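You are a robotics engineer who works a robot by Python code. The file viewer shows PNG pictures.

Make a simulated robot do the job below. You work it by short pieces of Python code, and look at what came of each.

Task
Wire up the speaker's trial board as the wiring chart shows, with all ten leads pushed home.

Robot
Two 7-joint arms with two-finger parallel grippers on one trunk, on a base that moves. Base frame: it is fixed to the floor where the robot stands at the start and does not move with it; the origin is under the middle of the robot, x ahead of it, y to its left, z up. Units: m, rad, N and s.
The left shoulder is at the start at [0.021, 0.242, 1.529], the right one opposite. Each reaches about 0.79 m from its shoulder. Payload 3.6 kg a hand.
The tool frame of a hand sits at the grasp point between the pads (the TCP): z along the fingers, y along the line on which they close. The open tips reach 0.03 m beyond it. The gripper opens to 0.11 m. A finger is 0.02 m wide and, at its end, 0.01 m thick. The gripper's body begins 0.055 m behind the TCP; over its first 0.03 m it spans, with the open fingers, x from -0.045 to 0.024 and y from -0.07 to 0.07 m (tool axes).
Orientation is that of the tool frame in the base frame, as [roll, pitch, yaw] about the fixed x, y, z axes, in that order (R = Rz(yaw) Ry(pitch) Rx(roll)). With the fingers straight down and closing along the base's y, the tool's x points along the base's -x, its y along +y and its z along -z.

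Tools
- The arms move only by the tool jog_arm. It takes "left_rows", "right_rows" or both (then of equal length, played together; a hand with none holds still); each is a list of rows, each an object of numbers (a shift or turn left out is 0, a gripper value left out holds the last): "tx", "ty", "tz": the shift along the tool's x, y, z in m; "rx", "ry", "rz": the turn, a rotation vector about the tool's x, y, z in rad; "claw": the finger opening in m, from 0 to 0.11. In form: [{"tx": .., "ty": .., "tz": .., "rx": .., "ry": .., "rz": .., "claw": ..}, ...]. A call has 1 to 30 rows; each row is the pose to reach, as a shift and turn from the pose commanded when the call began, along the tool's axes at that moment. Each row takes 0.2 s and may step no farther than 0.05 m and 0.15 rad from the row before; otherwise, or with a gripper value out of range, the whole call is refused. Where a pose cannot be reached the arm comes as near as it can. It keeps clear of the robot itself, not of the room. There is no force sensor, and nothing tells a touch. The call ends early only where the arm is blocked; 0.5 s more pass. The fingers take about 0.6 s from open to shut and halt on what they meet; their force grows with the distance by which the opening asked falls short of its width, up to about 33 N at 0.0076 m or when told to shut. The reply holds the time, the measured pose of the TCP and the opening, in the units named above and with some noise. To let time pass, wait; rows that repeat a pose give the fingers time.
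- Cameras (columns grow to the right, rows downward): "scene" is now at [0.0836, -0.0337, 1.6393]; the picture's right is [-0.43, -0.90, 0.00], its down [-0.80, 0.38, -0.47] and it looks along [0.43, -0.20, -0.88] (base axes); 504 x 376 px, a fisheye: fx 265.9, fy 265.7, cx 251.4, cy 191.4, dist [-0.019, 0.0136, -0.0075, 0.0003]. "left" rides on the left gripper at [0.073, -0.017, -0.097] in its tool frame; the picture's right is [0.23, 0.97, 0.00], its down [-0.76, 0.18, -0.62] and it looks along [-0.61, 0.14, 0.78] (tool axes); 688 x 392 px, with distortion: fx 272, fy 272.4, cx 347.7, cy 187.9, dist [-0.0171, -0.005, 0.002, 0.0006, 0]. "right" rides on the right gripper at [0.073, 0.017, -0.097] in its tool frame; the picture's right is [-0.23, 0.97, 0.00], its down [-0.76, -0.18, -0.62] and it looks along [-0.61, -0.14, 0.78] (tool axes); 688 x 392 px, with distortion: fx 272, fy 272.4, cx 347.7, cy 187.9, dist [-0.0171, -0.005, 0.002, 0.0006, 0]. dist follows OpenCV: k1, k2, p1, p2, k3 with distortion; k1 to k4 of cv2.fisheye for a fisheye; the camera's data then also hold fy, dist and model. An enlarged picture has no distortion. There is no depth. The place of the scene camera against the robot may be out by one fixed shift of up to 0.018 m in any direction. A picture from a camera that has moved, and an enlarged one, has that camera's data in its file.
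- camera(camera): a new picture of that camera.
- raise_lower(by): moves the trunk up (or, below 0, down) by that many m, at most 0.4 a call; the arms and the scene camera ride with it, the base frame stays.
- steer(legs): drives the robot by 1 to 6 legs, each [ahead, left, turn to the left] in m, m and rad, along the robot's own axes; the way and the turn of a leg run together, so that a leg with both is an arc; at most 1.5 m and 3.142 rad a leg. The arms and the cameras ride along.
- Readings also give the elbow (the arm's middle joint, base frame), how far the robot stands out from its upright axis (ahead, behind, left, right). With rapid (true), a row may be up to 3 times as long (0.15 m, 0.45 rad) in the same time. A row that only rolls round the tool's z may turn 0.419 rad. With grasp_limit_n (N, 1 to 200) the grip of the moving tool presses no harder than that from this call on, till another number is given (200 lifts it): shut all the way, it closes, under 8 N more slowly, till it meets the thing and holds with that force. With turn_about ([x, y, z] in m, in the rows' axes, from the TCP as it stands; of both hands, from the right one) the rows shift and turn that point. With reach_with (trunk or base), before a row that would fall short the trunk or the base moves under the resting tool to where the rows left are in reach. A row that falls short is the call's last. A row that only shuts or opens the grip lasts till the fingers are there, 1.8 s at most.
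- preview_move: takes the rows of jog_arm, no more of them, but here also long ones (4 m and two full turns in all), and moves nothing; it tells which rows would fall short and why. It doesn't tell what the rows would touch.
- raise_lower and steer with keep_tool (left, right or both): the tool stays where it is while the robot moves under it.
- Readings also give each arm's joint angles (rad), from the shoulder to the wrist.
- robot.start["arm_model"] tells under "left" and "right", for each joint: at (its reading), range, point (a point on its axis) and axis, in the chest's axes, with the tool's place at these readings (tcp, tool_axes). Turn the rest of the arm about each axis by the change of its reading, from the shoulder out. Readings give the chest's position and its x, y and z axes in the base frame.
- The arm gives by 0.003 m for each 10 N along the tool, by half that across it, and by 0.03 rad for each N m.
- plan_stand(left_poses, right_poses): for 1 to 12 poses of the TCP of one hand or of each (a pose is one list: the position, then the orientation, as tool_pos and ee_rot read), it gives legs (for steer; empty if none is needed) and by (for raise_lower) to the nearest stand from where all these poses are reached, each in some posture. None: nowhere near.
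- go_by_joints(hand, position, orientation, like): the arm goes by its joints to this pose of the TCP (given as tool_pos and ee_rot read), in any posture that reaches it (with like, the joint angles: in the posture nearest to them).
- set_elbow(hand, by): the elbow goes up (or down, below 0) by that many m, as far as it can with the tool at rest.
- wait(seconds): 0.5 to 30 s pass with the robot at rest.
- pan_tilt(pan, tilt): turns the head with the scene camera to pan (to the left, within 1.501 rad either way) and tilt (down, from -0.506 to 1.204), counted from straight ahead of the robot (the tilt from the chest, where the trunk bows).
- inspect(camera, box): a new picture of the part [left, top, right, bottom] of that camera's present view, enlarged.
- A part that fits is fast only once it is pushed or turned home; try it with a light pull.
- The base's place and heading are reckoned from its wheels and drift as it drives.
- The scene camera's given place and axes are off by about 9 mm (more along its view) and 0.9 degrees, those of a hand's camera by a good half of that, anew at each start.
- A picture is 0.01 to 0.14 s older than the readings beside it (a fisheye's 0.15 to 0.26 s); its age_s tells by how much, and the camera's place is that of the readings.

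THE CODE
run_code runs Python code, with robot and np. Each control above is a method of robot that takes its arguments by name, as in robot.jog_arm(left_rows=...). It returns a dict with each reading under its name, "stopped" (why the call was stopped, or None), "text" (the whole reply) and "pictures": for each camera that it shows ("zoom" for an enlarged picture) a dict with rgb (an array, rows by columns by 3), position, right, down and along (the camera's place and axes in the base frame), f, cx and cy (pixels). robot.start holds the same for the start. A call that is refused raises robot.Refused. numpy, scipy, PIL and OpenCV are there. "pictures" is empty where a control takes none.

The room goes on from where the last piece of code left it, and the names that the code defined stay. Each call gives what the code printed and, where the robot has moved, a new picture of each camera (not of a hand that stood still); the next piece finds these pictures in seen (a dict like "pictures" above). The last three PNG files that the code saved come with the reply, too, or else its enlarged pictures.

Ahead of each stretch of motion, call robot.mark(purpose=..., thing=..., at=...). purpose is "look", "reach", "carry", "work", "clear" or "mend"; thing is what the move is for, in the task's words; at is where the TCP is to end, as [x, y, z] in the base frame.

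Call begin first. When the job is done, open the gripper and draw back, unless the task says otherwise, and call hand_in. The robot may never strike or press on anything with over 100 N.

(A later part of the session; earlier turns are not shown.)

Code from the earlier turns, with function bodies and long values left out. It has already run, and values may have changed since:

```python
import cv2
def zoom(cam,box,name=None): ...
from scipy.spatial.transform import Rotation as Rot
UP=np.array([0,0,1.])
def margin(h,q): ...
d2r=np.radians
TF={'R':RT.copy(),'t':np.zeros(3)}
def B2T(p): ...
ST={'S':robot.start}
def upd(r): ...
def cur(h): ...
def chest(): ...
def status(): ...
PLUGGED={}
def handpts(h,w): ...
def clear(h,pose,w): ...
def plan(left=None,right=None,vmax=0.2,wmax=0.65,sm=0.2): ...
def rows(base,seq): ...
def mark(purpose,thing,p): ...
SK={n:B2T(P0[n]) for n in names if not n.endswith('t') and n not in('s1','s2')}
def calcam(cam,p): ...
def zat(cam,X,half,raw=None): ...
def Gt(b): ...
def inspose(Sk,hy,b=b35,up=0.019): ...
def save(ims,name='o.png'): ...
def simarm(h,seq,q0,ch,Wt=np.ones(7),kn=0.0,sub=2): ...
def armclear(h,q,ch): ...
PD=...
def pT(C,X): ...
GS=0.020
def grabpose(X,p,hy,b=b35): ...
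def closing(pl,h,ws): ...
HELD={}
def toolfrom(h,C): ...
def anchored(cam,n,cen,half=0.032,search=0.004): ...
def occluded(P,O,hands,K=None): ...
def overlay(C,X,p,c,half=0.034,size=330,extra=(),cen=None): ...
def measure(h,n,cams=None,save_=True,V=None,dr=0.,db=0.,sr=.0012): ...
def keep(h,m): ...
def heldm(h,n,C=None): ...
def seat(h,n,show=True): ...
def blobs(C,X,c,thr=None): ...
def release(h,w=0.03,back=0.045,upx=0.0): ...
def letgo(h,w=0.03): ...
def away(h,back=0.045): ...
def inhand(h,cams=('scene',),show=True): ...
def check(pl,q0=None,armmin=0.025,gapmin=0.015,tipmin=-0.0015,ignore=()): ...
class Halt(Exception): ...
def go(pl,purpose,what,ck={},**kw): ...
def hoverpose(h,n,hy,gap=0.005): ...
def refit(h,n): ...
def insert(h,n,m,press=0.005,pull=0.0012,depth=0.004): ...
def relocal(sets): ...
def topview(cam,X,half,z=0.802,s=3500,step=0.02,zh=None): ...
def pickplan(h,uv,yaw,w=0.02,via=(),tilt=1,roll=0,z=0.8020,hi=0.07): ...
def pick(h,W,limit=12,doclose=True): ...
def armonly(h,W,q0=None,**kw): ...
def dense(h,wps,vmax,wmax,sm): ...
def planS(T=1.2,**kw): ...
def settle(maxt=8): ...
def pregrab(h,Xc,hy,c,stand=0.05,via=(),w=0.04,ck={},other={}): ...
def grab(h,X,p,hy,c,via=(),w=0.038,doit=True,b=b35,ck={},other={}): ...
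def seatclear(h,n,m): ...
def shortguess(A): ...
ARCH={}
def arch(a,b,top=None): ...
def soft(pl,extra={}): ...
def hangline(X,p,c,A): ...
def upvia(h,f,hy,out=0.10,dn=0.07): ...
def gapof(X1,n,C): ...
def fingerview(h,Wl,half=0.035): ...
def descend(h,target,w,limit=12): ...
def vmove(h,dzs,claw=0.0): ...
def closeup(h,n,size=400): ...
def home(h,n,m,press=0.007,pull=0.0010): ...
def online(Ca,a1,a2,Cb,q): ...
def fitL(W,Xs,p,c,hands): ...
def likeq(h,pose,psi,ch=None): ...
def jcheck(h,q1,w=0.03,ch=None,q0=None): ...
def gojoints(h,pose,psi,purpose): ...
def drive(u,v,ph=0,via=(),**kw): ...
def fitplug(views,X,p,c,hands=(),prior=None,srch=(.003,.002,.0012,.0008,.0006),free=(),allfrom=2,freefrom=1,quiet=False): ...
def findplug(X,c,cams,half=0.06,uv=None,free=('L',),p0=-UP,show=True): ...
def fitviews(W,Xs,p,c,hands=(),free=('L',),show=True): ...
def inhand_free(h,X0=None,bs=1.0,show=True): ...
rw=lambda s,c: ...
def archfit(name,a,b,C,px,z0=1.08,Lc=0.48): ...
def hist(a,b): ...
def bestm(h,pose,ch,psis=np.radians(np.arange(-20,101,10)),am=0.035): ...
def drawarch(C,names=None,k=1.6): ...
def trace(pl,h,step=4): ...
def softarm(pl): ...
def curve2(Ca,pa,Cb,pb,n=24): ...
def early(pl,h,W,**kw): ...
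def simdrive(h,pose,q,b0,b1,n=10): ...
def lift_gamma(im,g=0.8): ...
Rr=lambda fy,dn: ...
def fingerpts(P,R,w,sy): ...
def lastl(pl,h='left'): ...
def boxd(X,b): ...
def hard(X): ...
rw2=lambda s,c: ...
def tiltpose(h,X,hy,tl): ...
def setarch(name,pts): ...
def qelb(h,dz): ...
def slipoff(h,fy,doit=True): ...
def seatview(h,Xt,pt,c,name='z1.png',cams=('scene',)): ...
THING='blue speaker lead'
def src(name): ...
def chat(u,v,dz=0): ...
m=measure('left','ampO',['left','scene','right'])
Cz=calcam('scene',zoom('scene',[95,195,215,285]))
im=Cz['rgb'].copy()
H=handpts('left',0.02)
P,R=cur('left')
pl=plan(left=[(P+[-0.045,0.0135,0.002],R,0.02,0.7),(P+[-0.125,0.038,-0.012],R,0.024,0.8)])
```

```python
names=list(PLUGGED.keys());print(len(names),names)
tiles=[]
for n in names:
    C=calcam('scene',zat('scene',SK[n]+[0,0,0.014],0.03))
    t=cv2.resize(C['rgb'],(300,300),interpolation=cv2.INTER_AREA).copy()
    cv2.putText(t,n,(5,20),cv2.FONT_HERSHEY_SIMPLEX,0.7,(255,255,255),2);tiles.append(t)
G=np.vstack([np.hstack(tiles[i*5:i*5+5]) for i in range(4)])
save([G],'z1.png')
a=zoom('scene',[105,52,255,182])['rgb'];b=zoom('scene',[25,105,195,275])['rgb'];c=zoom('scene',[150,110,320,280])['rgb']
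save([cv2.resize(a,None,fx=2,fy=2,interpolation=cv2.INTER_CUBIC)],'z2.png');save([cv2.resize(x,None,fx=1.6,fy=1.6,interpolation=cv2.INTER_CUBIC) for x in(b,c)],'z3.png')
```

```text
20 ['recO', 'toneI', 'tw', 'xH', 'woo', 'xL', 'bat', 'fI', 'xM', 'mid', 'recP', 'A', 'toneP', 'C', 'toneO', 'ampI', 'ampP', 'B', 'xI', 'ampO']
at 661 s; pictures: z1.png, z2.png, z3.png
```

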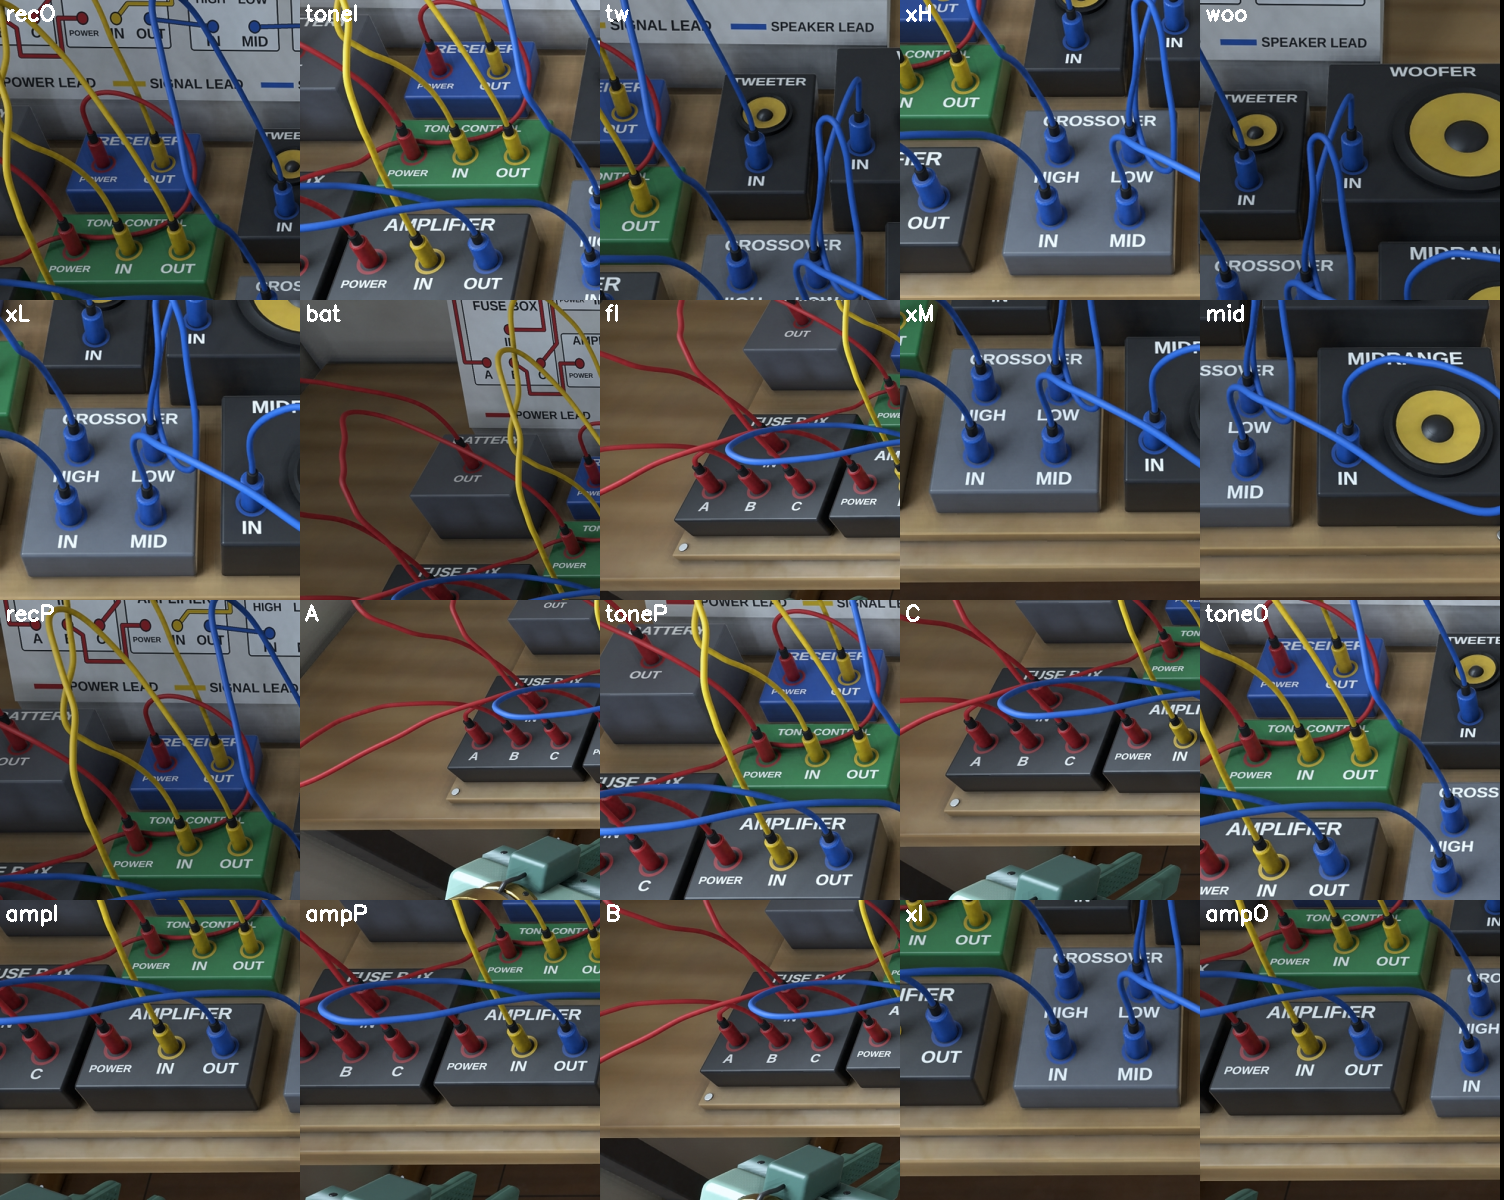

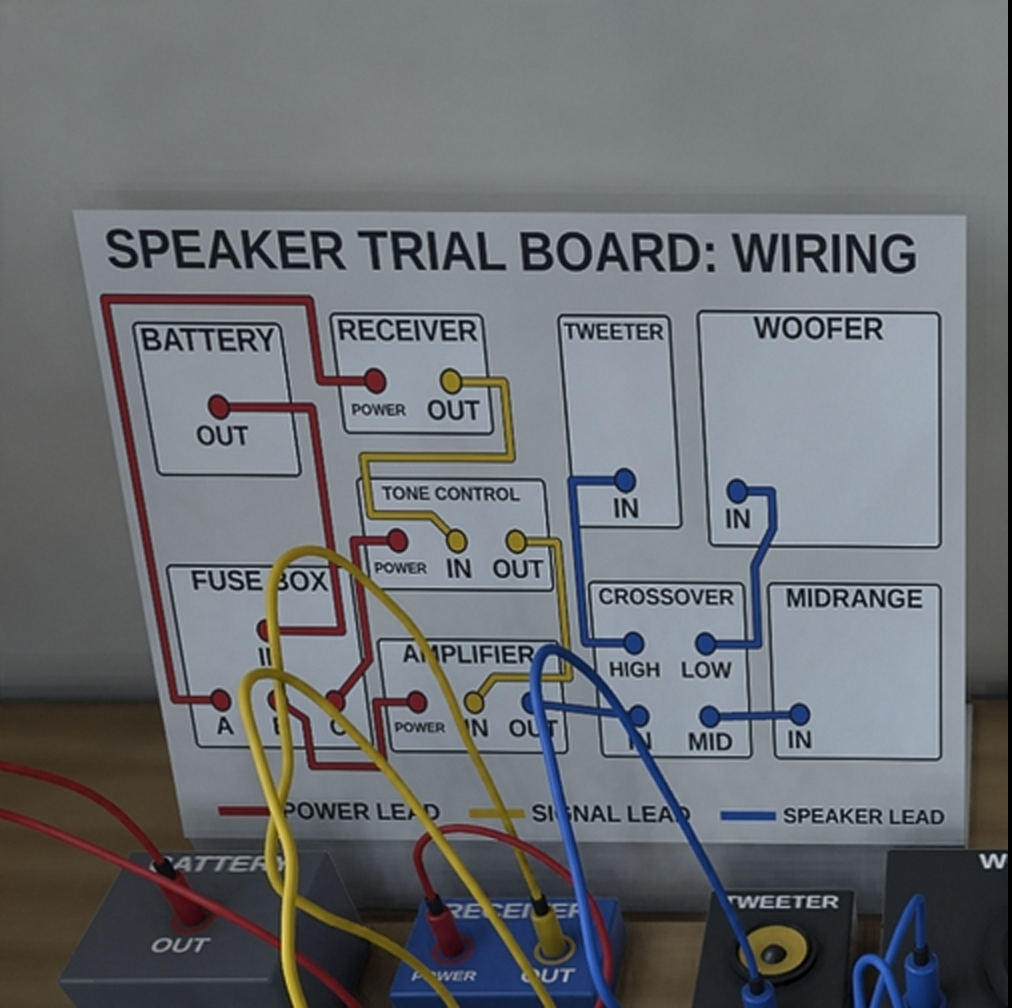

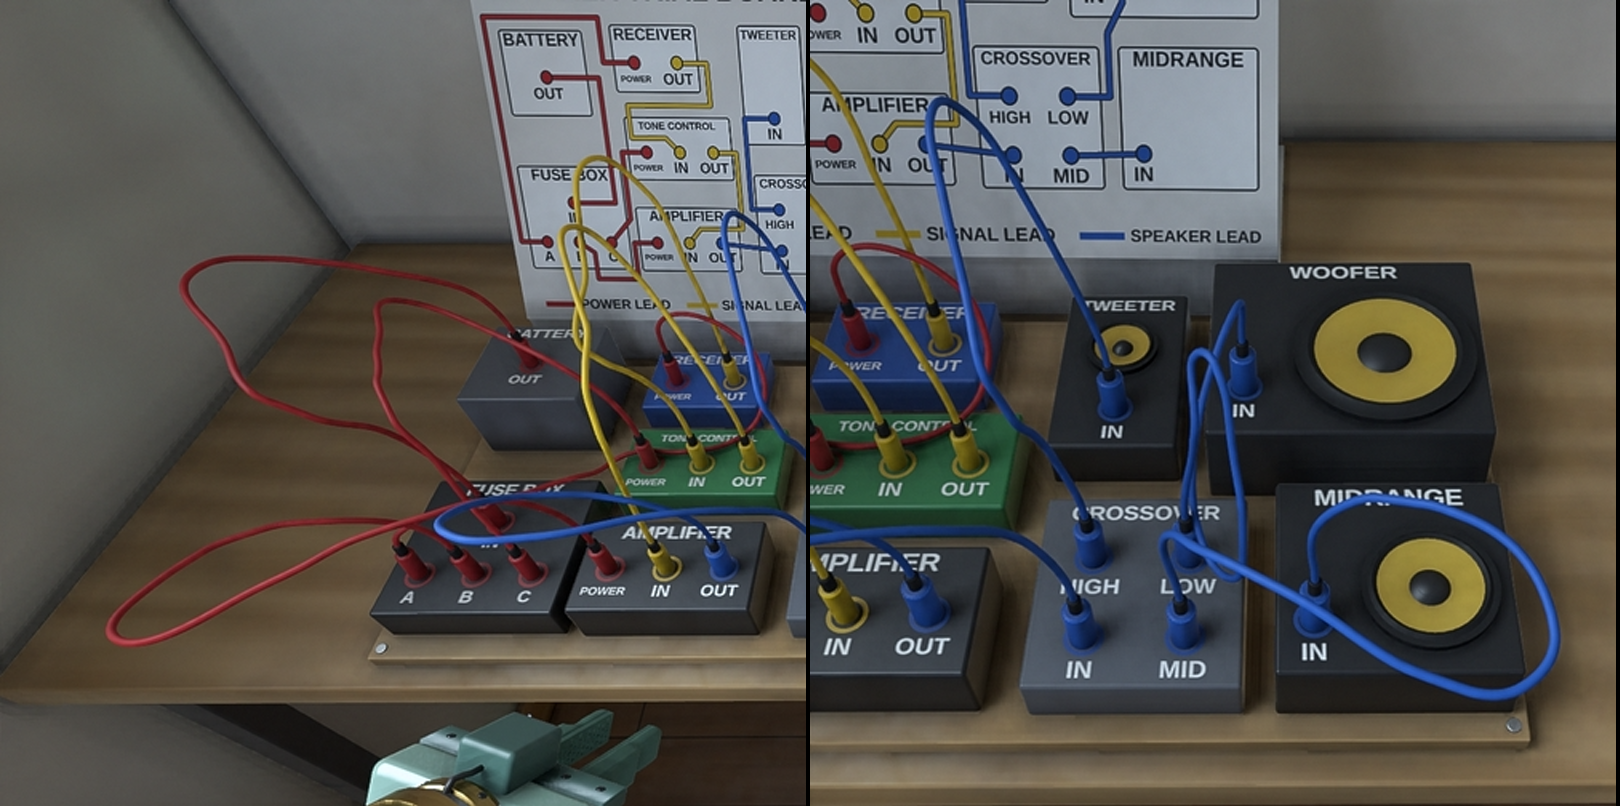

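```python
col={'recO':'y','toneI':'y','toneO':'y','ampI':'y','tw':'b','xH':'b','woo':'b','xL':'b','xM':'b','mid':'b','xI':'b','ampO':'b'}
tiles=[]
for n in names:
    c=col.get(n,'r');C=calcam('scene',zat('scene',SK[n]+[0,0,0.014],0.03))
    t=np.array(overlay(C,SK[n],-UP,c,half=0.024,size=320,cen=SK[n]+[0,0,0.012])).copy()
    t=np.clip(255*(t/255.)**0.7,0,255).astype(np.uint8)
    cv2.putText(t,n,(5,20),cv2.FONT_HERSHEY_SIMPLEX,0.7,(255,255,255),2);tiles.append(t)
save([np.vstack([np.hstack(tiles[i*5:i*5+5]) for i in range(4)])],'z1.png')
```

```text
at 661 s; pictures: z1.png
```

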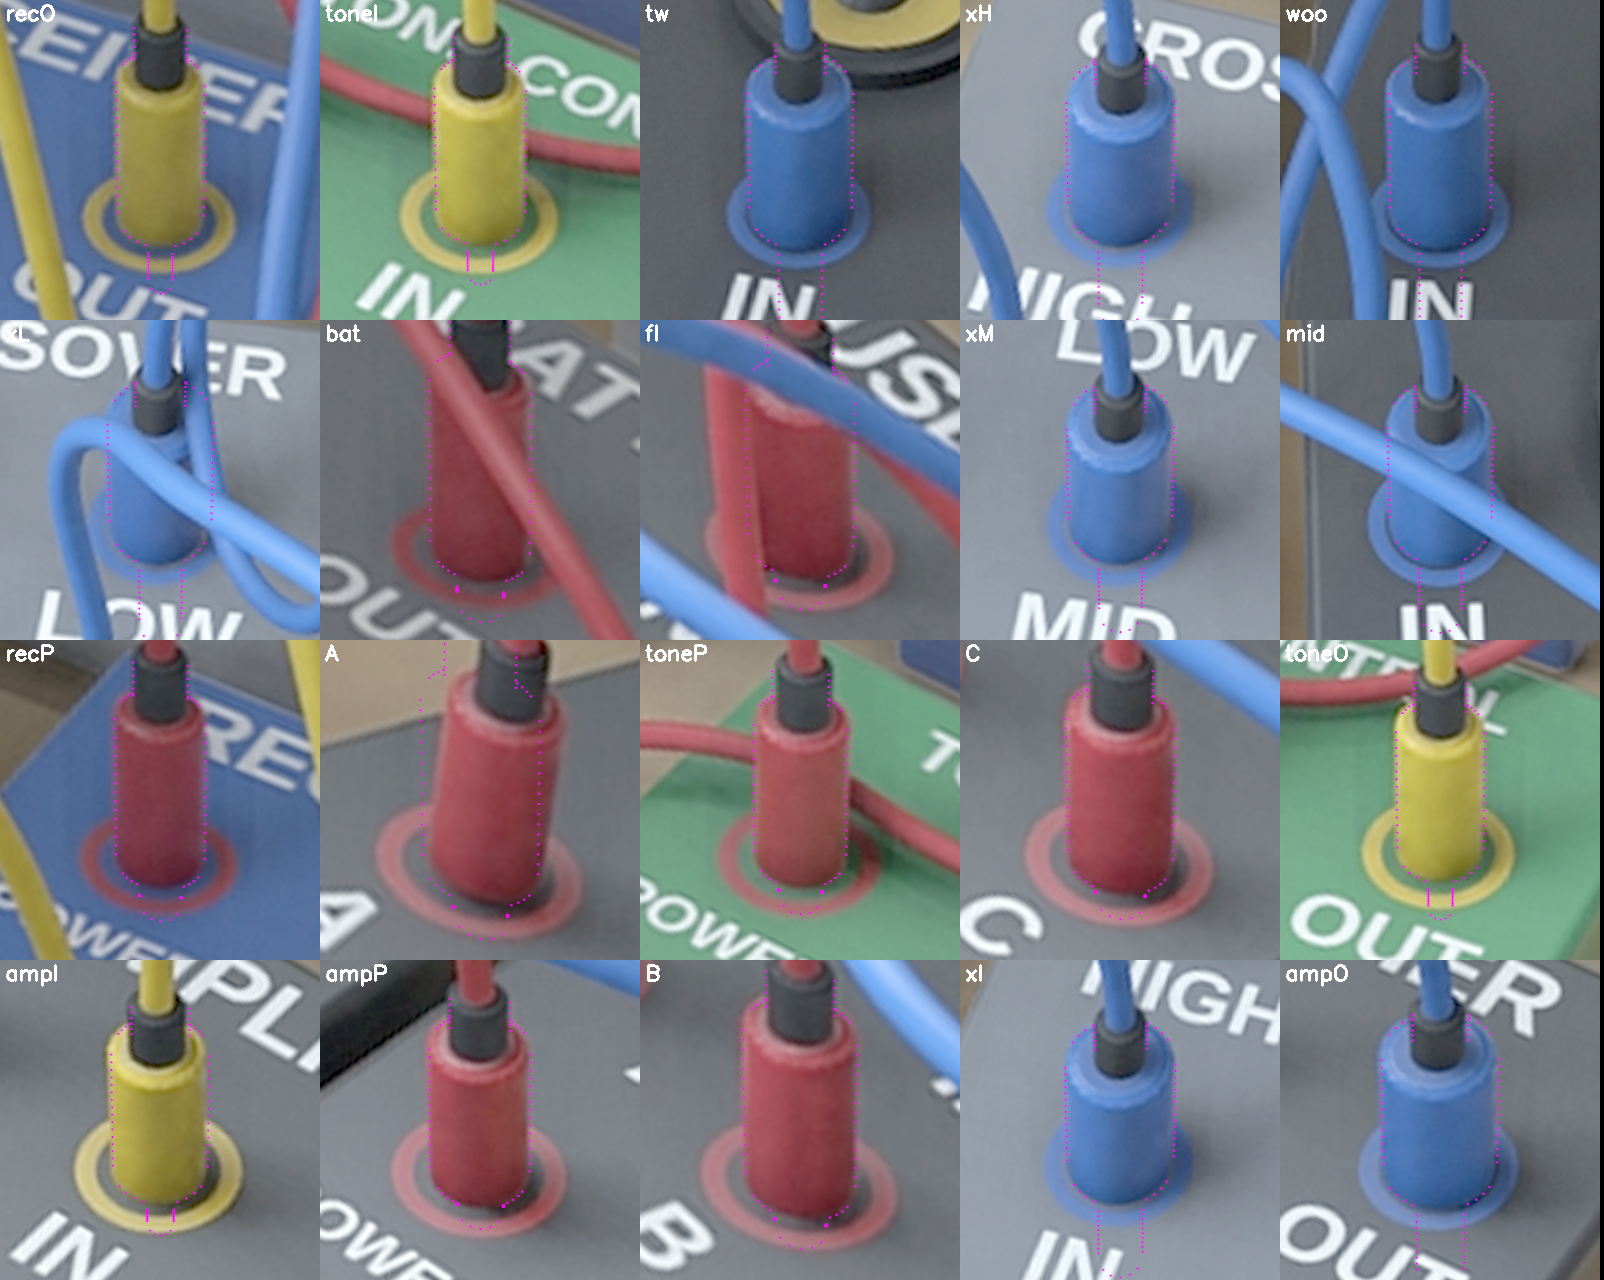

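```python
ims=[]
for n in['A','B','C']:
    C=calcam('left',zat('left',SK[n]+[0,0,0.014],0.03))
    t=np.array(overlay(C,SK[n],-UP,'r',half=0.026,size=520,cen=SK[n]+[0,0,0.014])).copy();ims.append(np.clip(255*(t/255.)**0.7,0,255).astype(np.uint8))
save(ims,'z1.png')
save([zoom('left',[400,130,660,290])['rgb']],'z2.png')
a=zoom('scene',[75,165,205,265])['rgb'];save([cv2.resize(a,None,fx=2.2,fy=2.2,interpolation=cv2.INTER_CUBIC)],'z3.png')
print(PD['r'])
```

```text
{'rb': 0.0059, 'L': 0.02775943897713905, 'rp': 0.0028, 'Lp': 0.0098, 'ro': 0.0035, 'Lo': 0.01, 'ch': 0.0012}
at 661 s; pictures: z1.png, z2.png, z3.png
```

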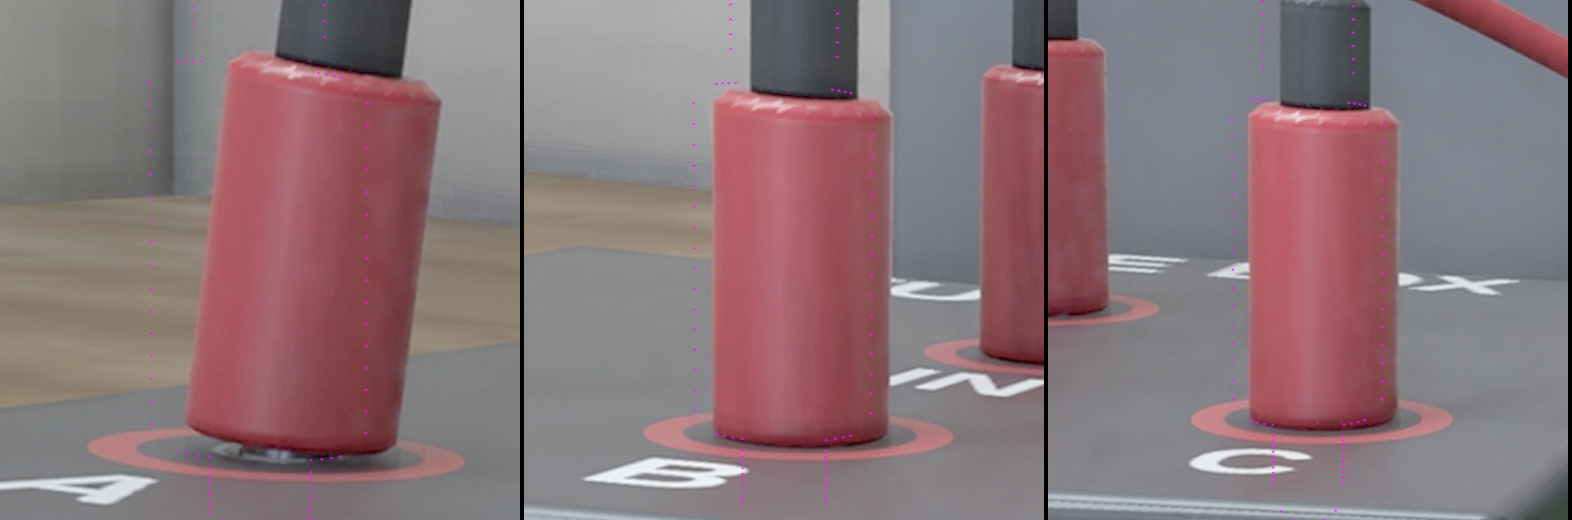

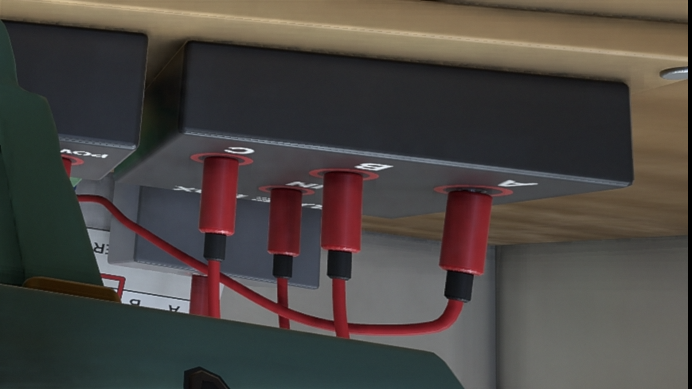

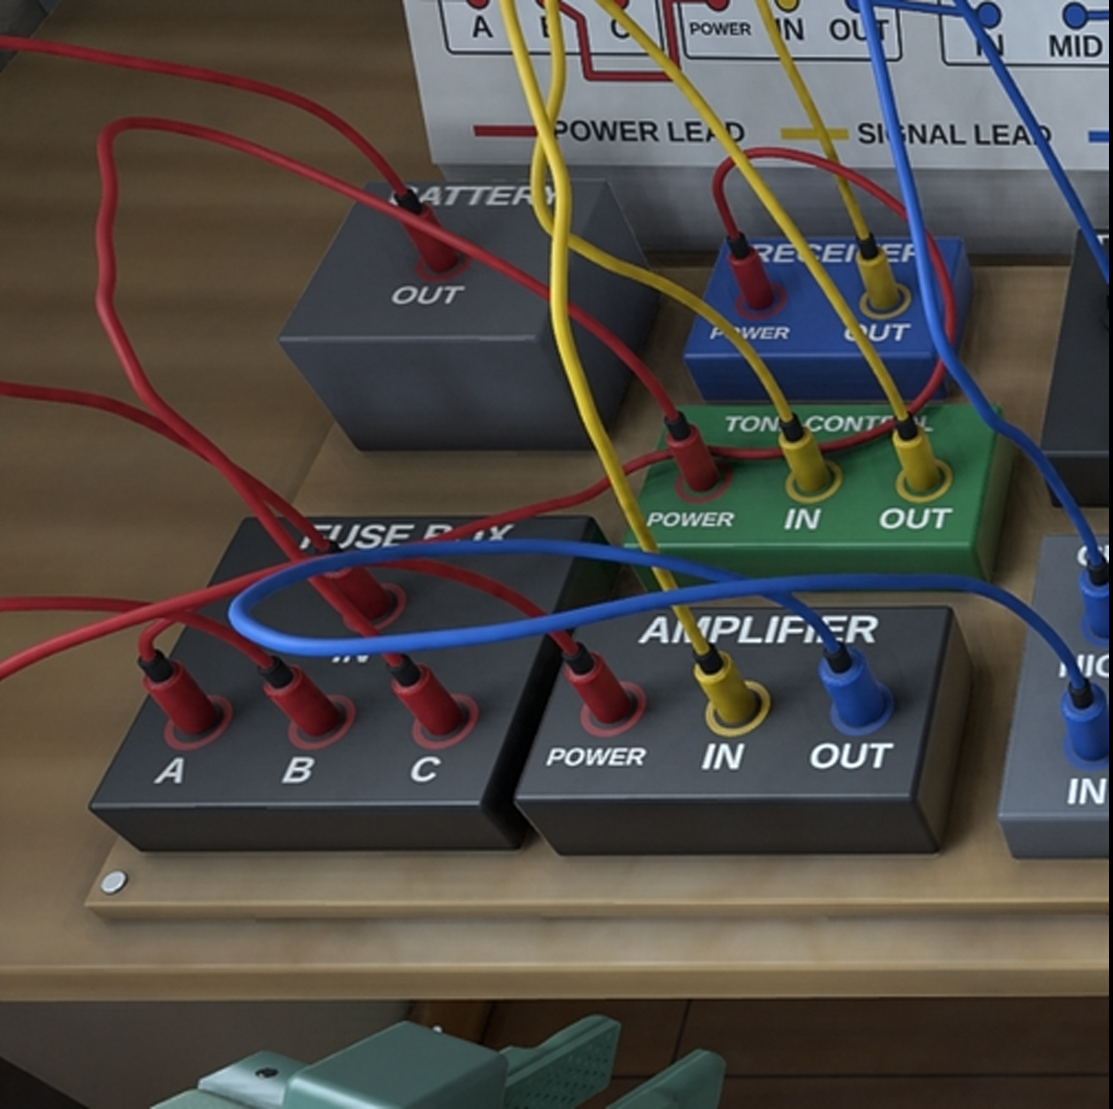

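```python
THING='red power lead'
print(SK['A'],SK['B'])
fA=findplug(SK['A']+[0.001,-0.002,0.015],'r',['scene','left'],half=0.03,uv=None,p0=np.array([-0.06,0.08,-1])/np.linalg.norm([-0.06,0.08,-1])) if False else None
Cs=anchored('scene','A',SK['A']+[0,0,0.014],0.036);Cl=calcam('left',zat('left',SK['A']+[0,0,0.014],0.036))
# anchor the left view on the seated neighbour B
XB,pB,nB,eB=fitplug([Cl],SK['B'].copy(),-UP,'r',[],lambda X,p:np.r_[(p+UP)[:2]/0.002,(np.linalg.norm(X-B2T(Cl['position']))-np.linalg.norm(SK['B']-B2T(Cl['position'])))/0.0001],(.003,.002,.001,.0007))
print('\nB seen off by',((XB-SK['B'])*1000).round(2));Cl['position']=Cl['position']+TF['R']@(SK['B']-XB)
p0=np.array([-0.06,0.08,-1]);p0/=np.linalg.norm(p0)
XA,pA,nA,eA=fitplug([Cl,Cs],SK['A']+[0.0005,-0.0008,0.0008],p0,'r',[],srch=(.002,.0015,.001,.0007))
print('A',((XA-SK['A'])*1000).round(2),pA.round(3),nA,eA)
save([overlay(C,XA,pA,'r',half=0.026,size=420,cen=SK['A']+[0,0,0.014]) for C in(Cl,Cs)],'z1.png')
Cz=calcam('scene',zoom('scene',[20,170,190,300]));im=Cz['rgb'].copy()
for q in pT(Cz,ARCH['ampP-B']): cv2.circle(im,(int(q[0]),int(q[1])),1,(0,255,255),-1)
save([im],'z2.png')
ch=chest();svA=PLUGGED.pop('A')
for hy in(160,168,176):
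  for bb in(40,48):
    ps=inspose(SK['A'],d2r(hy),d2r(bb));print(hy,bb,bestm('left',ps,ch),clear('left',ps,0.026))
PLUGGED['A']=svA
```

```text
[0.4631 0.1978 0.8461] [0.4634 0.1558 0.8461]
scene ring 0.65 shift mm [-0.3 -0.5  0. ]; 
B seen off by [ 0.46 -1.18 -0.57]
A [ 0.06 -0.53  1.42] [-0.042  0.082 -0.996] [68, 85] 0.5944591906004663
160 40 0.71@20[-20..100] {'tip': (0.0042, 'fuse'), 'finger': (0.0071, 'plug_B'), 'body': (0.0617, 'plug_B'), 'cam': (0.0979, 'fuse'), 'wrist': (0.1216, 'plug_B')}
160 48 0.72@20[-20..100] {'tip': (0.0043, 'fuse'), 'finger': (0.0084, 'plug_B'), 'body': (0.0612, 'fuse'), 'cam': (0.0884, 'table'), 'wrist': (0.1195, 'fuse')}
168 40 0.65@20[-20..100] {'tip': (0.0042, 'fuse'), 'finger': (0.0062, 'plug_B'), 'body': (0.0584, 'plug_B'), 'cam': (0.0998, 'fuse'), 'wrist': (0.1184, 'plug_B')}
168 48 0.66@20[-20..100] {'tip': (0.0043, 'fuse'), 'finger': (0.0066, 'plug_B'), 'body': (0.0607, 'plug_B'), 'cam': (0.0921, 'table'), 'wrist': (0.1205, 'plug_B')}
176 40 0.61@10[-20..100] {'tip': (0.0042, 'fuse'), 'finger': (0.0059, 'plug_B'), 'body': (0.0551, 'plug_B'), 'cam': (0.1015, 'fuse'), 'wrist': (0.1153, 'plug_B')}
176 48 0.60@20[-20..100] {'tip': (0.0043, 'fuse'), 'finger': (0.0061, 'plug_B'), 'body': (0.0568, 'plug_B'), 'cam': (0.094, 'table'), 'wrist': (0.1168, 'plug_B')}
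at 661 s; pictures: z1.png, z2.png
```

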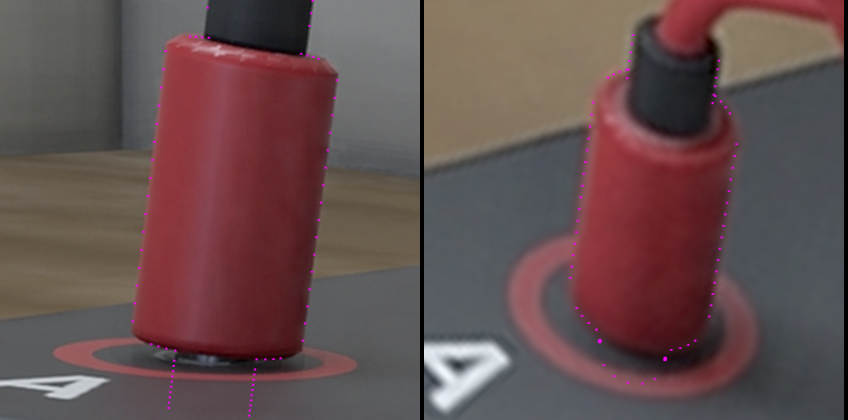

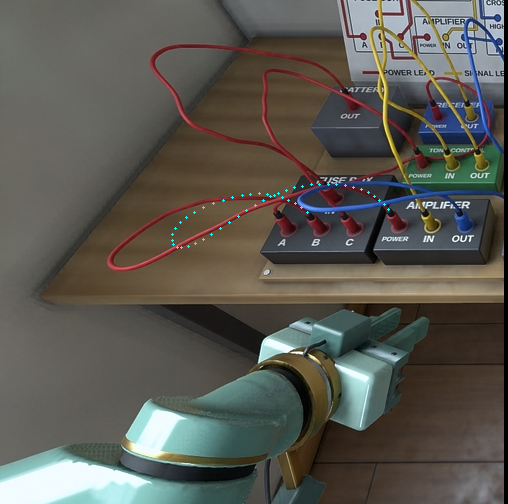

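```python
PLUGGED.pop('A')
hy,bb=d2r(162),d2r(44);hh=np.array([np.cos(hy),np.sin(hy),0])
g=grabpose(XA,pA,hy,bb);print(g[0],Gt(bb),GS)
P,R=cur('left');gu=inspose(SK['A'],hy,bb)
WL=[(np.array([0.325,0.13,0.878]),gu[1],0.026),(g[0]+hh*0.115,g[1],0.028,0.8),(g[0]+hh*0.085,g[1],0.028,0.6)]
pl=plan(left=WL,vmax=0.18);soft(pl);softarm(pl);trace(pl,'left',3)
go(pl,'mend',THING+' at FUSE BOX A');status()
```

```text
[0.4521 0.1985 0.8819] [0.    0.    0.019] 0.02
left soft {'ampP-B': '0.030@12'}
left arm soft {}
0 [0.35 0.01 0.85] [ 0.15  1.16 -0.99  2.39  0.21 -1.12  1.47] E [0.08 0.3  1.1 ] m0.12
3 [0.34 0.07 0.86] [ 0.08  1.38 -0.95  2.35  0.05 -0.83  1.56] E [0.07 0.32 1.16] m0.16
6 [0.35 0.16 0.86] [ 0.03  1.64 -0.94  2.19 -0.31 -0.48  1.85] E [0.08 0.33 1.24] m0.32
9 [0.37 0.22 0.86] [ 0.01  1.68 -0.86  2.03 -0.28 -0.28  1.76] E [0.08 0.33 1.26] m0.48
12 [0.39 0.22 0.86] [-0.11  1.65 -0.69  2.   -0.04 -0.27  1.52] E [0.08 0.33 1.25] m0.51
12 [0.39 0.22 0.86] [-0.11  1.65 -0.69  2.   -0.04 -0.27  1.52] E [0.08 0.33 1.25] m0.51
left OK 13 rows tip:0.038/fuse@12 | arm (0.095, 'sill') margin 0.12 j4 err 0.0000 q [-0.11  1.65 -0.69  2.   -0.04 -0.27  1.52] E [0.08 0.33 1.25]
gap 0.357
left end err mm [-0.9 -0.6  0.2] deg [-0.28 -0.04 -0.21] w 0.0272
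t 664.3 chest [ 0.039  -0.22    1.2476] ypr [-0.   5.7 -0. ] out [0.402, 0.28, 0.618, 0.588]
left [0.3704 0.2242 0.8821] z [ 0.63  -0.158 -0.76 ] x [-0.712  0.275 -0.647] w 0.0272 q [-0.12  1.66 -0.68  2.   -0.07 -0.26  1.55] E [0.083 0.331 1.249]
right [ 0.3603 -0.369   1.1694] z [ 0.207  0.633 -0.746] x [-0.952  0.306 -0.005] w 0.0404 q [ 1.57  1.19 -1.18  2.4   2.14 -1.26  1.88] E [ 0.197 -0.74   1.243]
at 664 s; pictures: scene, left
```

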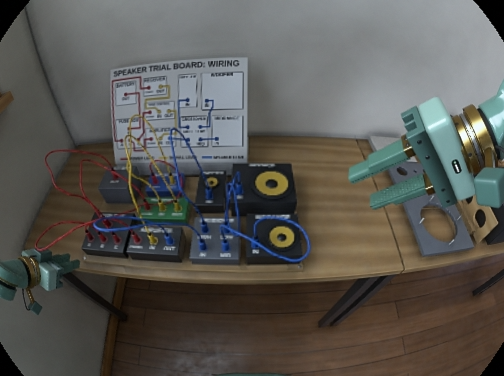

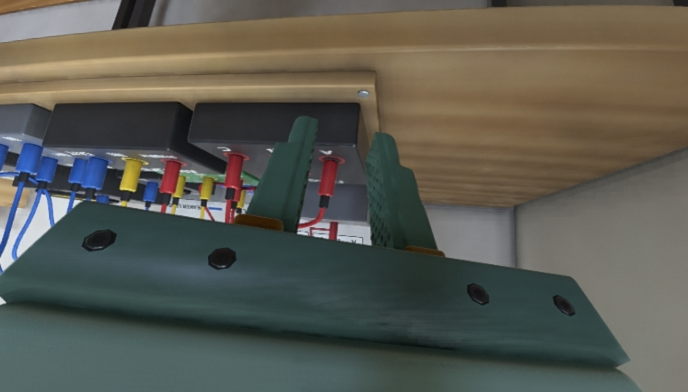

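```python
Cl2=anchored('left','A',SK['A']+[0,0,0.014],0.036)
raw=calcam('left',zat('left',SK['A']+[0,0,0.014],0.036))
if Cl2 is None: Cl2=raw
XA2,pA2,nA,eA=fitplug([Cl2,Cl,Cs],XA,pA,'r',[],srch=(.002,.0015,.001,.0007))
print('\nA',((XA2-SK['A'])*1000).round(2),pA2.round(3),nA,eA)
save([overlay(C,XA2,pA2,'r',half=0.026,size=420,cen=SK['A']+[0,0,0.014],extra=[(SK['A'],(0,255,0))]) for C in(Cl2,Cl,Cs)],'z1.png')
save([zoom('scene',[10,190,150,300])['rgb'],zoom('left',[200,90,420,260])['rgb']],'z2.png')
g=grabpose(XA2,pA2,hy,bb);pl=plan(left=[(*g,0.028),(*inspose(SK['A'],hy,bb),0.012)])
for dz in(0,-0.1,-0.14,-0.18):
    q0=qelb('left',dz) if dz else ST['S']['left_joint angles'];sm=simarm('left',pl['left'],q0,chest())
    print(dz,np.round(q0,2),'m %.2f'%min(margin('left',s[0]).min() for s in sm),min(armclear('left',s[0],chest())[:2] for s in sm),sm[-1][0].round(2),sm[-1][1].round(2))
src('keep');src('heldm');src('gapof');src('vmove');src('closing')
```

```text
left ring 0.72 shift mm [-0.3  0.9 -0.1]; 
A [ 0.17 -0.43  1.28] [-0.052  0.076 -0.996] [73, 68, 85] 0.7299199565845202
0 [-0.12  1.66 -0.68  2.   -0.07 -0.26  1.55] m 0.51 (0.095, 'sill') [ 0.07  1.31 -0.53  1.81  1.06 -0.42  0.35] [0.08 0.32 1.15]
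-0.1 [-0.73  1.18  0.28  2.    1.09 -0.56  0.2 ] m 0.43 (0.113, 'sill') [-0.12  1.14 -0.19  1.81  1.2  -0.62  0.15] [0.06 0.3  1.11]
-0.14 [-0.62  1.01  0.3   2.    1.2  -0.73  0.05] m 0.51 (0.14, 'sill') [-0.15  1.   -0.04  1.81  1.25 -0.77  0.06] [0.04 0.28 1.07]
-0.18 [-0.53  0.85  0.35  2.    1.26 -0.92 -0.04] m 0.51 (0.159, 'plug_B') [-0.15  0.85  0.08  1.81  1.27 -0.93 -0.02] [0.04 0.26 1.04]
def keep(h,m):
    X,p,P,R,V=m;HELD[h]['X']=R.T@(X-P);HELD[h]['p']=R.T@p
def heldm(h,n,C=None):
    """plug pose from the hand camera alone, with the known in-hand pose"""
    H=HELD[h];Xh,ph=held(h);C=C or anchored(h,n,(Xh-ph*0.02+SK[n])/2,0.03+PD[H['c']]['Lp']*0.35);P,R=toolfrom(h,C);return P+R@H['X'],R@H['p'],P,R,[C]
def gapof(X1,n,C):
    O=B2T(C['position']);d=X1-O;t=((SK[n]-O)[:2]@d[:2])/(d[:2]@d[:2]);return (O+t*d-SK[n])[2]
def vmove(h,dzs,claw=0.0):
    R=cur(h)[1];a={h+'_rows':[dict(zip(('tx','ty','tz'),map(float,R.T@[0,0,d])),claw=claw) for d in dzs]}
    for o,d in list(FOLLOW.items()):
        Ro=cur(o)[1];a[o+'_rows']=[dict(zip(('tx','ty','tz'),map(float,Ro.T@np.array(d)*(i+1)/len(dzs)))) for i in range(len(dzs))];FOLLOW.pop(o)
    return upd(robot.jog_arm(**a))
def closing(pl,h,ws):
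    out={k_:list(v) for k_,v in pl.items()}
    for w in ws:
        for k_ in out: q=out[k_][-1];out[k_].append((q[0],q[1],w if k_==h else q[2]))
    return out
at 664 s; pictures: z1.png, z2.png
```

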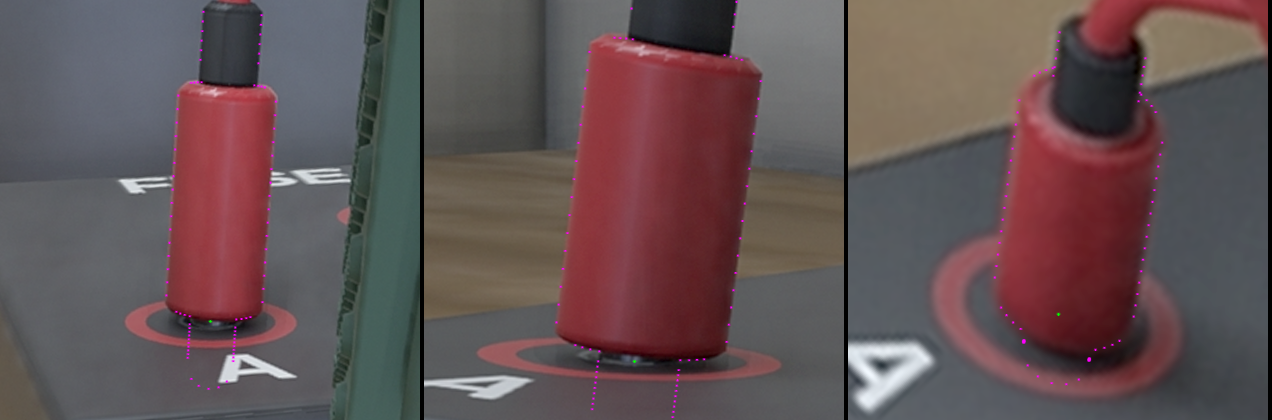

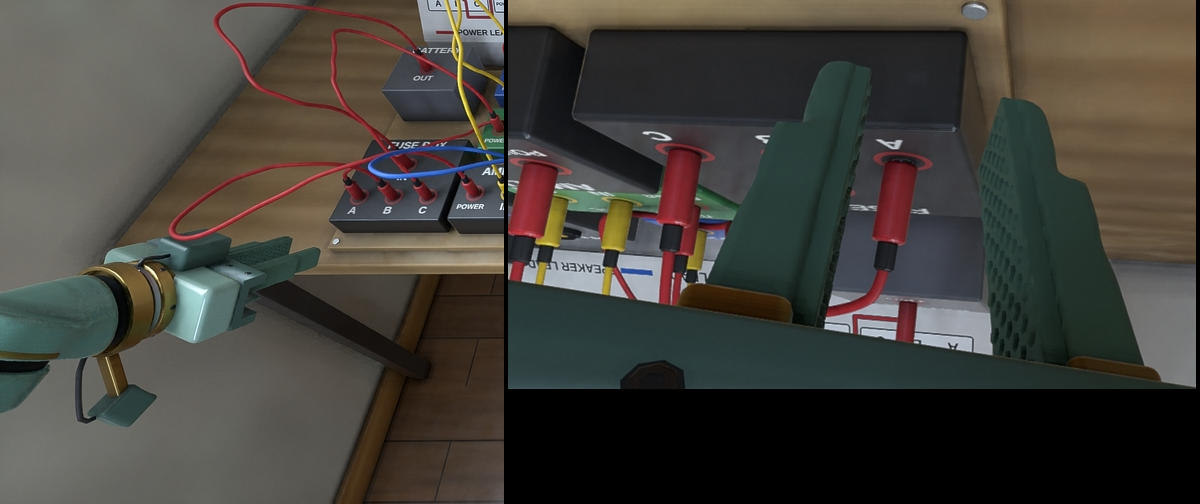

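```python
mark('mend',THING+' at FUSE BOX A',cur('left')[0]);upd(robot.set_elbow(hand='left',by=-0.13));print(ST['S']['left_joint angles'])
Cc=anchored('left','A',SK['A']+[0,0,0.014],0.036);Pt,Rt=toolfrom('left',Cc);dd=Pt-cur('left')[0];print('\nhand is off by',(dd*1000).round(2))
corr=np.array([0,dd[1],0])
g=grabpose(XA2-corr,pA2,hy,bb)
pl=closing(plan(left=[(g[0]+hh*0.035,g[1],0.027),(g[0],g[1],0.027,0.5)],vmax=0.12),'left',[0.02,0.013,0.0]);soft(pl)
go(pl,'mend',THING+' at FUSE BOX A',grasp_limit_n=200);status()
P,R=cur('left');HELD['left']=dict(X=(g[1].T@(XA2-corr-g[0]))*[1,0,1],p=np.array([np.sin(bb),0,np.cos(bb)]),c='r')
m=measure('left','A',['left','scene'])
```

```text
[1.653, 1.653, -2.346, 2.007, 0.468, -0.284, 0.925]
left ring 0.71 shift mm [-2.5  0.3 -0.1]; 
hand is off by [-2.6   1.43 -0.29]
left soft {'recP-A': '0.005@12', 'ampP-B': '0.002@8'}
left OK 13 rows tip:0.005/plug_B@9 finger:0.002/plug_B@8 | arm (0.095, 'sill') margin 0.23 j3 err 0.0000 q [ 1.66  1.37 -2.31  1.86  0.54 -0.34  1.1 ] E [0.14 0.32 1.22]
gap 0.381
left end err mm [-1.5  0.9 -0.8] deg [-0.11 -0.05 -0.07] w 0.0104
t 670.7 chest [ 0.0391 -0.2207  1.2468] ypr [-0.   5.7 -0. ] out [0.48, 0.28, 0.61, 0.588]
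left [0.451  0.1983 0.881 ] z [ 0.623 -0.159 -0.766] x [-0.719  0.271 -0.64 ] w 0.0104 q [ 1.55  1.39 -2.18  1.86  0.58 -0.34  1.03] E [0.136 0.322 1.217]
right [ 0.3605 -0.3689  1.1693] z [ 0.207  0.633 -0.746] x [-0.952  0.306 -0.004] w 0.0404 q [ 1.58  1.19 -1.19  2.4   2.14 -1.26  1.88] E [ 0.196 -0.741  1.242]
left ring 0.74 shift mm [-0.2  0.2  0.8]; scene no ring 0.21666666666666667

 hand only tip [-2.08  0.52 -8.08] | all tip [-2.08  0.52 -8.08] shoulder [-1.59 -0.25  1.68] p [-0.05   0.078 -0.996] [35] 0.9 inhand [ 0.0137 -0.0004  0.0334] b 44.0
at 671 s; pictures: scene, left, o.png
```

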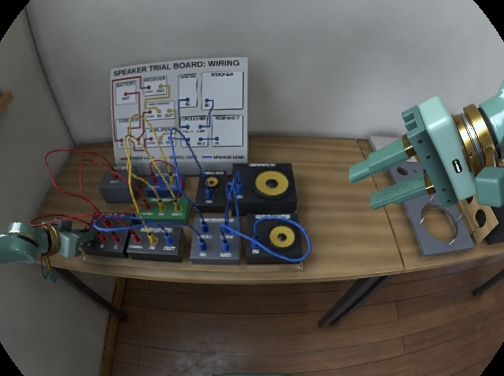

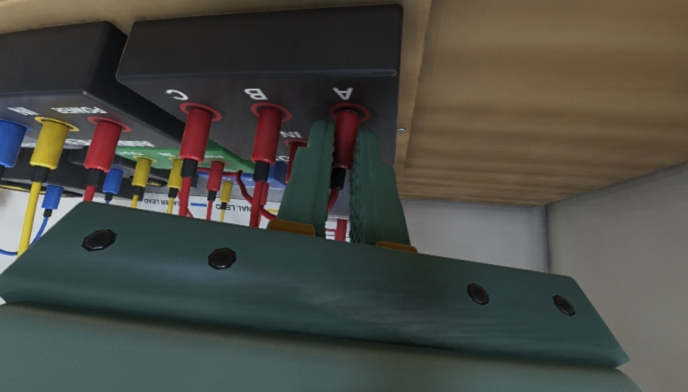

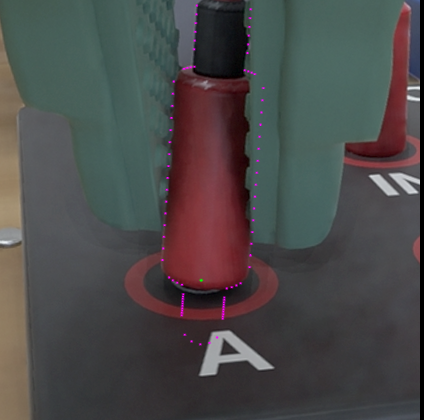

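```python
m=measure('left','A',['left'],dr=1.8);keep('left',m);X,p,P,R,V=m
Q=Rot.from_rotvec(np.cross(p,-UP));tgt=SK['A']+[(X-SK['A'])[0]*0.5,0,max((X-SK['A'])[2],0.001)]
seq=[]
for s in(0.25,0.5,0.75,1.0):
    Qs=Rot.from_rotvec(Q.as_rotvec()*s).as_matrix();seq.append((X+(tgt-X)*s+Qs@(P-X),Qs@R,0.0))
rw=rows((P,R),seq);print(robot.preview_move(left_rows=rw)['text'])
mark('mend',THING+' into FUSE BOX A',seq[-1][0]);upd(robot.jog_arm(left_rows=rw));status()
m,X1=refit('left','A');print('\n',((m[0]-SK['A'])*1000).round(2),m[1].round(3),'slip',((X1-m[0])*1000).round(2))
save([overlay(m[4][0],m[0],m[1],'r',half=0.024,size=560,cen=SK['A']+[0,0,0.014])],'z1.png')
```

```text
left ring 0.74 shift mm [-0.2  0.2  0.7]; 
 hand only tip [-0.47  0.39 -8.92] | all tip [-0.47  0.39 -8.92] shoulder [ 0.01 -0.41  0.84] p [-0.049  0.081 -0.996] [35] 0.93 inhand [ 0.0131 -0.0001  0.035 ] b 44.0
every row is in reach
t 671.8 chest [ 0.0388 -0.2205  1.2469] ypr [-0.   5.7 -0. ] out [0.478, 0.28, 0.61, 0.588]
left [0.4517 0.2015 0.8803] z [ 0.662 -0.209 -0.72 ] x [-0.686  0.219 -0.694] w 0.0104 q [ 1.4   1.42 -2.06  1.83  0.37 -0.22  1.17] E [0.124 0.324 1.209]
right [ 0.3601 -0.3688  1.1695] z [ 0.207  0.633 -0.746] x [-0.952  0.306 -0.005] w 0.0404 q [ 1.58  1.19 -1.19  2.4   2.14 -1.26  1.88] E [ 0.196 -0.741  1.242]
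left ring 0.74 shift mm [0.2 0.3 1.4]; 
 [-0.49  0.03  0.87] [ 0.     0.005 -1.   ] slip [-0.03 -0.03 -0.04]
at 672 s; pictures: scene, left, o.png, z1.png
```

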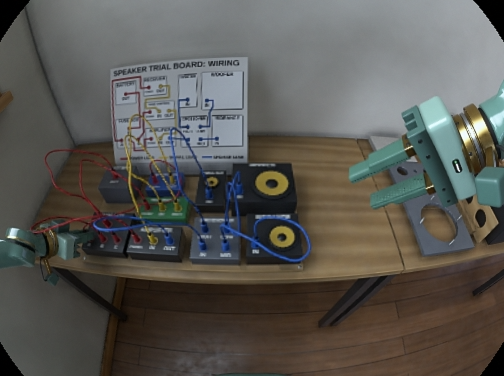

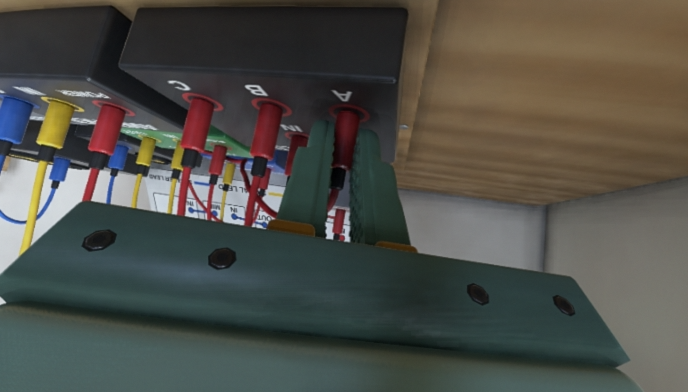

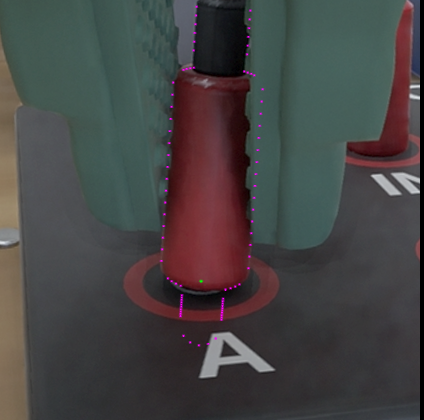

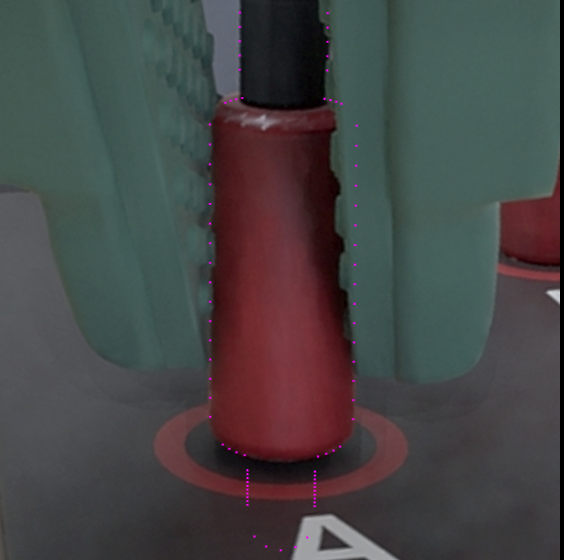

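```python
mark('mend',THING+' into FUSE BOX A',cur('left')[0]-[0,0,0.001])
home('left','A',m,0.007,0.001);status()
```

```text
left ring 0.73 shift mm [-1.1  0.8  0.9]; 
 pressed: gap -0.32 slip [ 0.02 -0.05  0.1 ]
left ring 0.74 shift mm [-1.   0.4  0.8]; 
 pulled: gap -0.35
A HOME
t 673.4 chest [ 0.0391 -0.2208  1.2465] ypr [-0.   5.7 -0. ] out [0.478, 0.28, 0.611, 0.587]
left [0.4504 0.2006 0.8803] z [ 0.661 -0.21  -0.72 ] x [-0.687  0.216 -0.694] w 0.0104 q [ 1.4   1.42 -2.05  1.83  0.37 -0.22  1.18] E [0.126 0.326 1.21 ]
right [ 0.3598 -0.369   1.1702] z [ 0.206  0.63  -0.749] x [-0.952  0.307 -0.003] w 0.0404 q [ 1.59  1.19 -1.19  2.4   2.15 -1.26  1.88] E [ 0.196 -0.741  1.242]
at 673 s; pictures: scene, o.png
```

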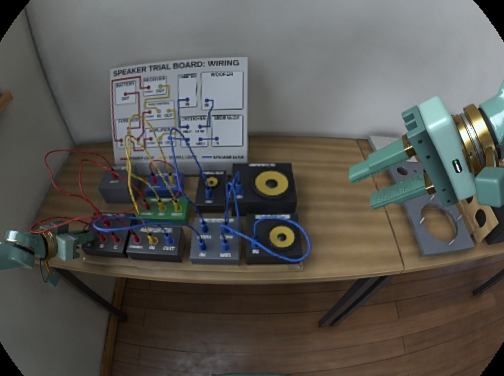

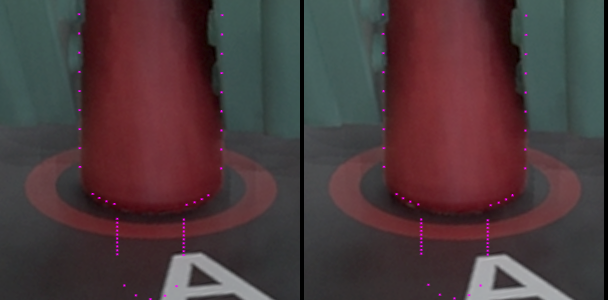

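```python
letgo('left',0.021)
C=anchored('left','A',SK['A']+[0,0,0.014],0.036);save([overlay(C,SK['A'],-UP,'r',half=0.026,size=420,cen=SK['A']+[0,0,0.014])],'z1.png')
P,R=cur('left');h2=-R[:,2]*[1,1,0];h2/=np.linalg.norm(h2)
pl=plan(left=[(P+h2*0.045+[0,0,0.002],R,0.021,0.6),(P+h2*0.10+[0,0,-0.004],R,0.03,0.8),(P+h2*0.16+[0,0,-0.010],R,0.06,0.8)]);trace(pl,'left',2)
go(pl,'clear',THING,dict(ignore=['A']));status()
```

```text
left width 0.0215 t 674.4
left ring 0.73 shift mm [-0.4  1.3  0.4]; 0 [0.47 0.19 0.86] [ 1.4   1.42 -2.06  1.83  0.38 -0.21  1.16] E [0.13 0.32 1.21] m0.51
2 [0.45 0.2  0.86] [ 1.36  1.47 -2.04  1.87  0.32 -0.19  1.19] E [0.11 0.33 1.21] m0.53
4 [0.4  0.22 0.86] [ 1.26  1.6  -2.01  1.94 -0.11 -0.14  1.51] E [0.07 0.33 1.23] m0.55
6 [0.34 0.24 0.85] [ 1.56  1.77 -2.37  1.98 -0.63 -0.06  1.85] E [0.01 0.33 1.23] m0.20
8 [0.32 0.24 0.85] [ 1.65  1.87 -2.45  1.98 -0.7   0.01  1.81] E [-0.02  0.32  1.22] m0.11
9 [0.32 0.24 0.85] [ 1.66  1.87 -2.46  1.98 -0.7   0.01  1.81] E [-0.02  0.32  1.22] m0.11
left OK 10 rows tip:0.005/fuse@0 finger:0.009/plug_B@0 | arm (0.096, 'sill') margin 0.11 j3 err 0.0000 q [ 1.66  1.87 -2.46  1.98 -0.7   0.01  1.81] E [-0.02  0.32  1.22]
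gap 0.380
left end err mm [ 0.9 -0.8 -0.7] deg [-0.25 -0.1   0.09] w 0.0594
t 676.6 chest [ 0.0388 -0.2213  1.2463] ypr [-0.   5.7 -0. ] out [0.392, 0.28, 0.609, 0.588]
left [0.2984 0.2494 0.8695] z [ 0.66  -0.218 -0.719] x [-0.687  0.21  -0.695] w 0.0594 q [ 1.66  1.87 -2.45  1.98 -0.72  0.01  1.83] E [-0.017  0.324  1.223]
right [ 0.3595 -0.3695  1.1702] z [ 0.209  0.632 -0.746] x [-0.952  0.306 -0.007] w 0.0404 q [ 1.59  1.19 -1.19  2.4   2.15 -1.26  1.88] E [ 0.196 -0.741  1.242]
at 677 s; pictures: scene, left, z1.png
```

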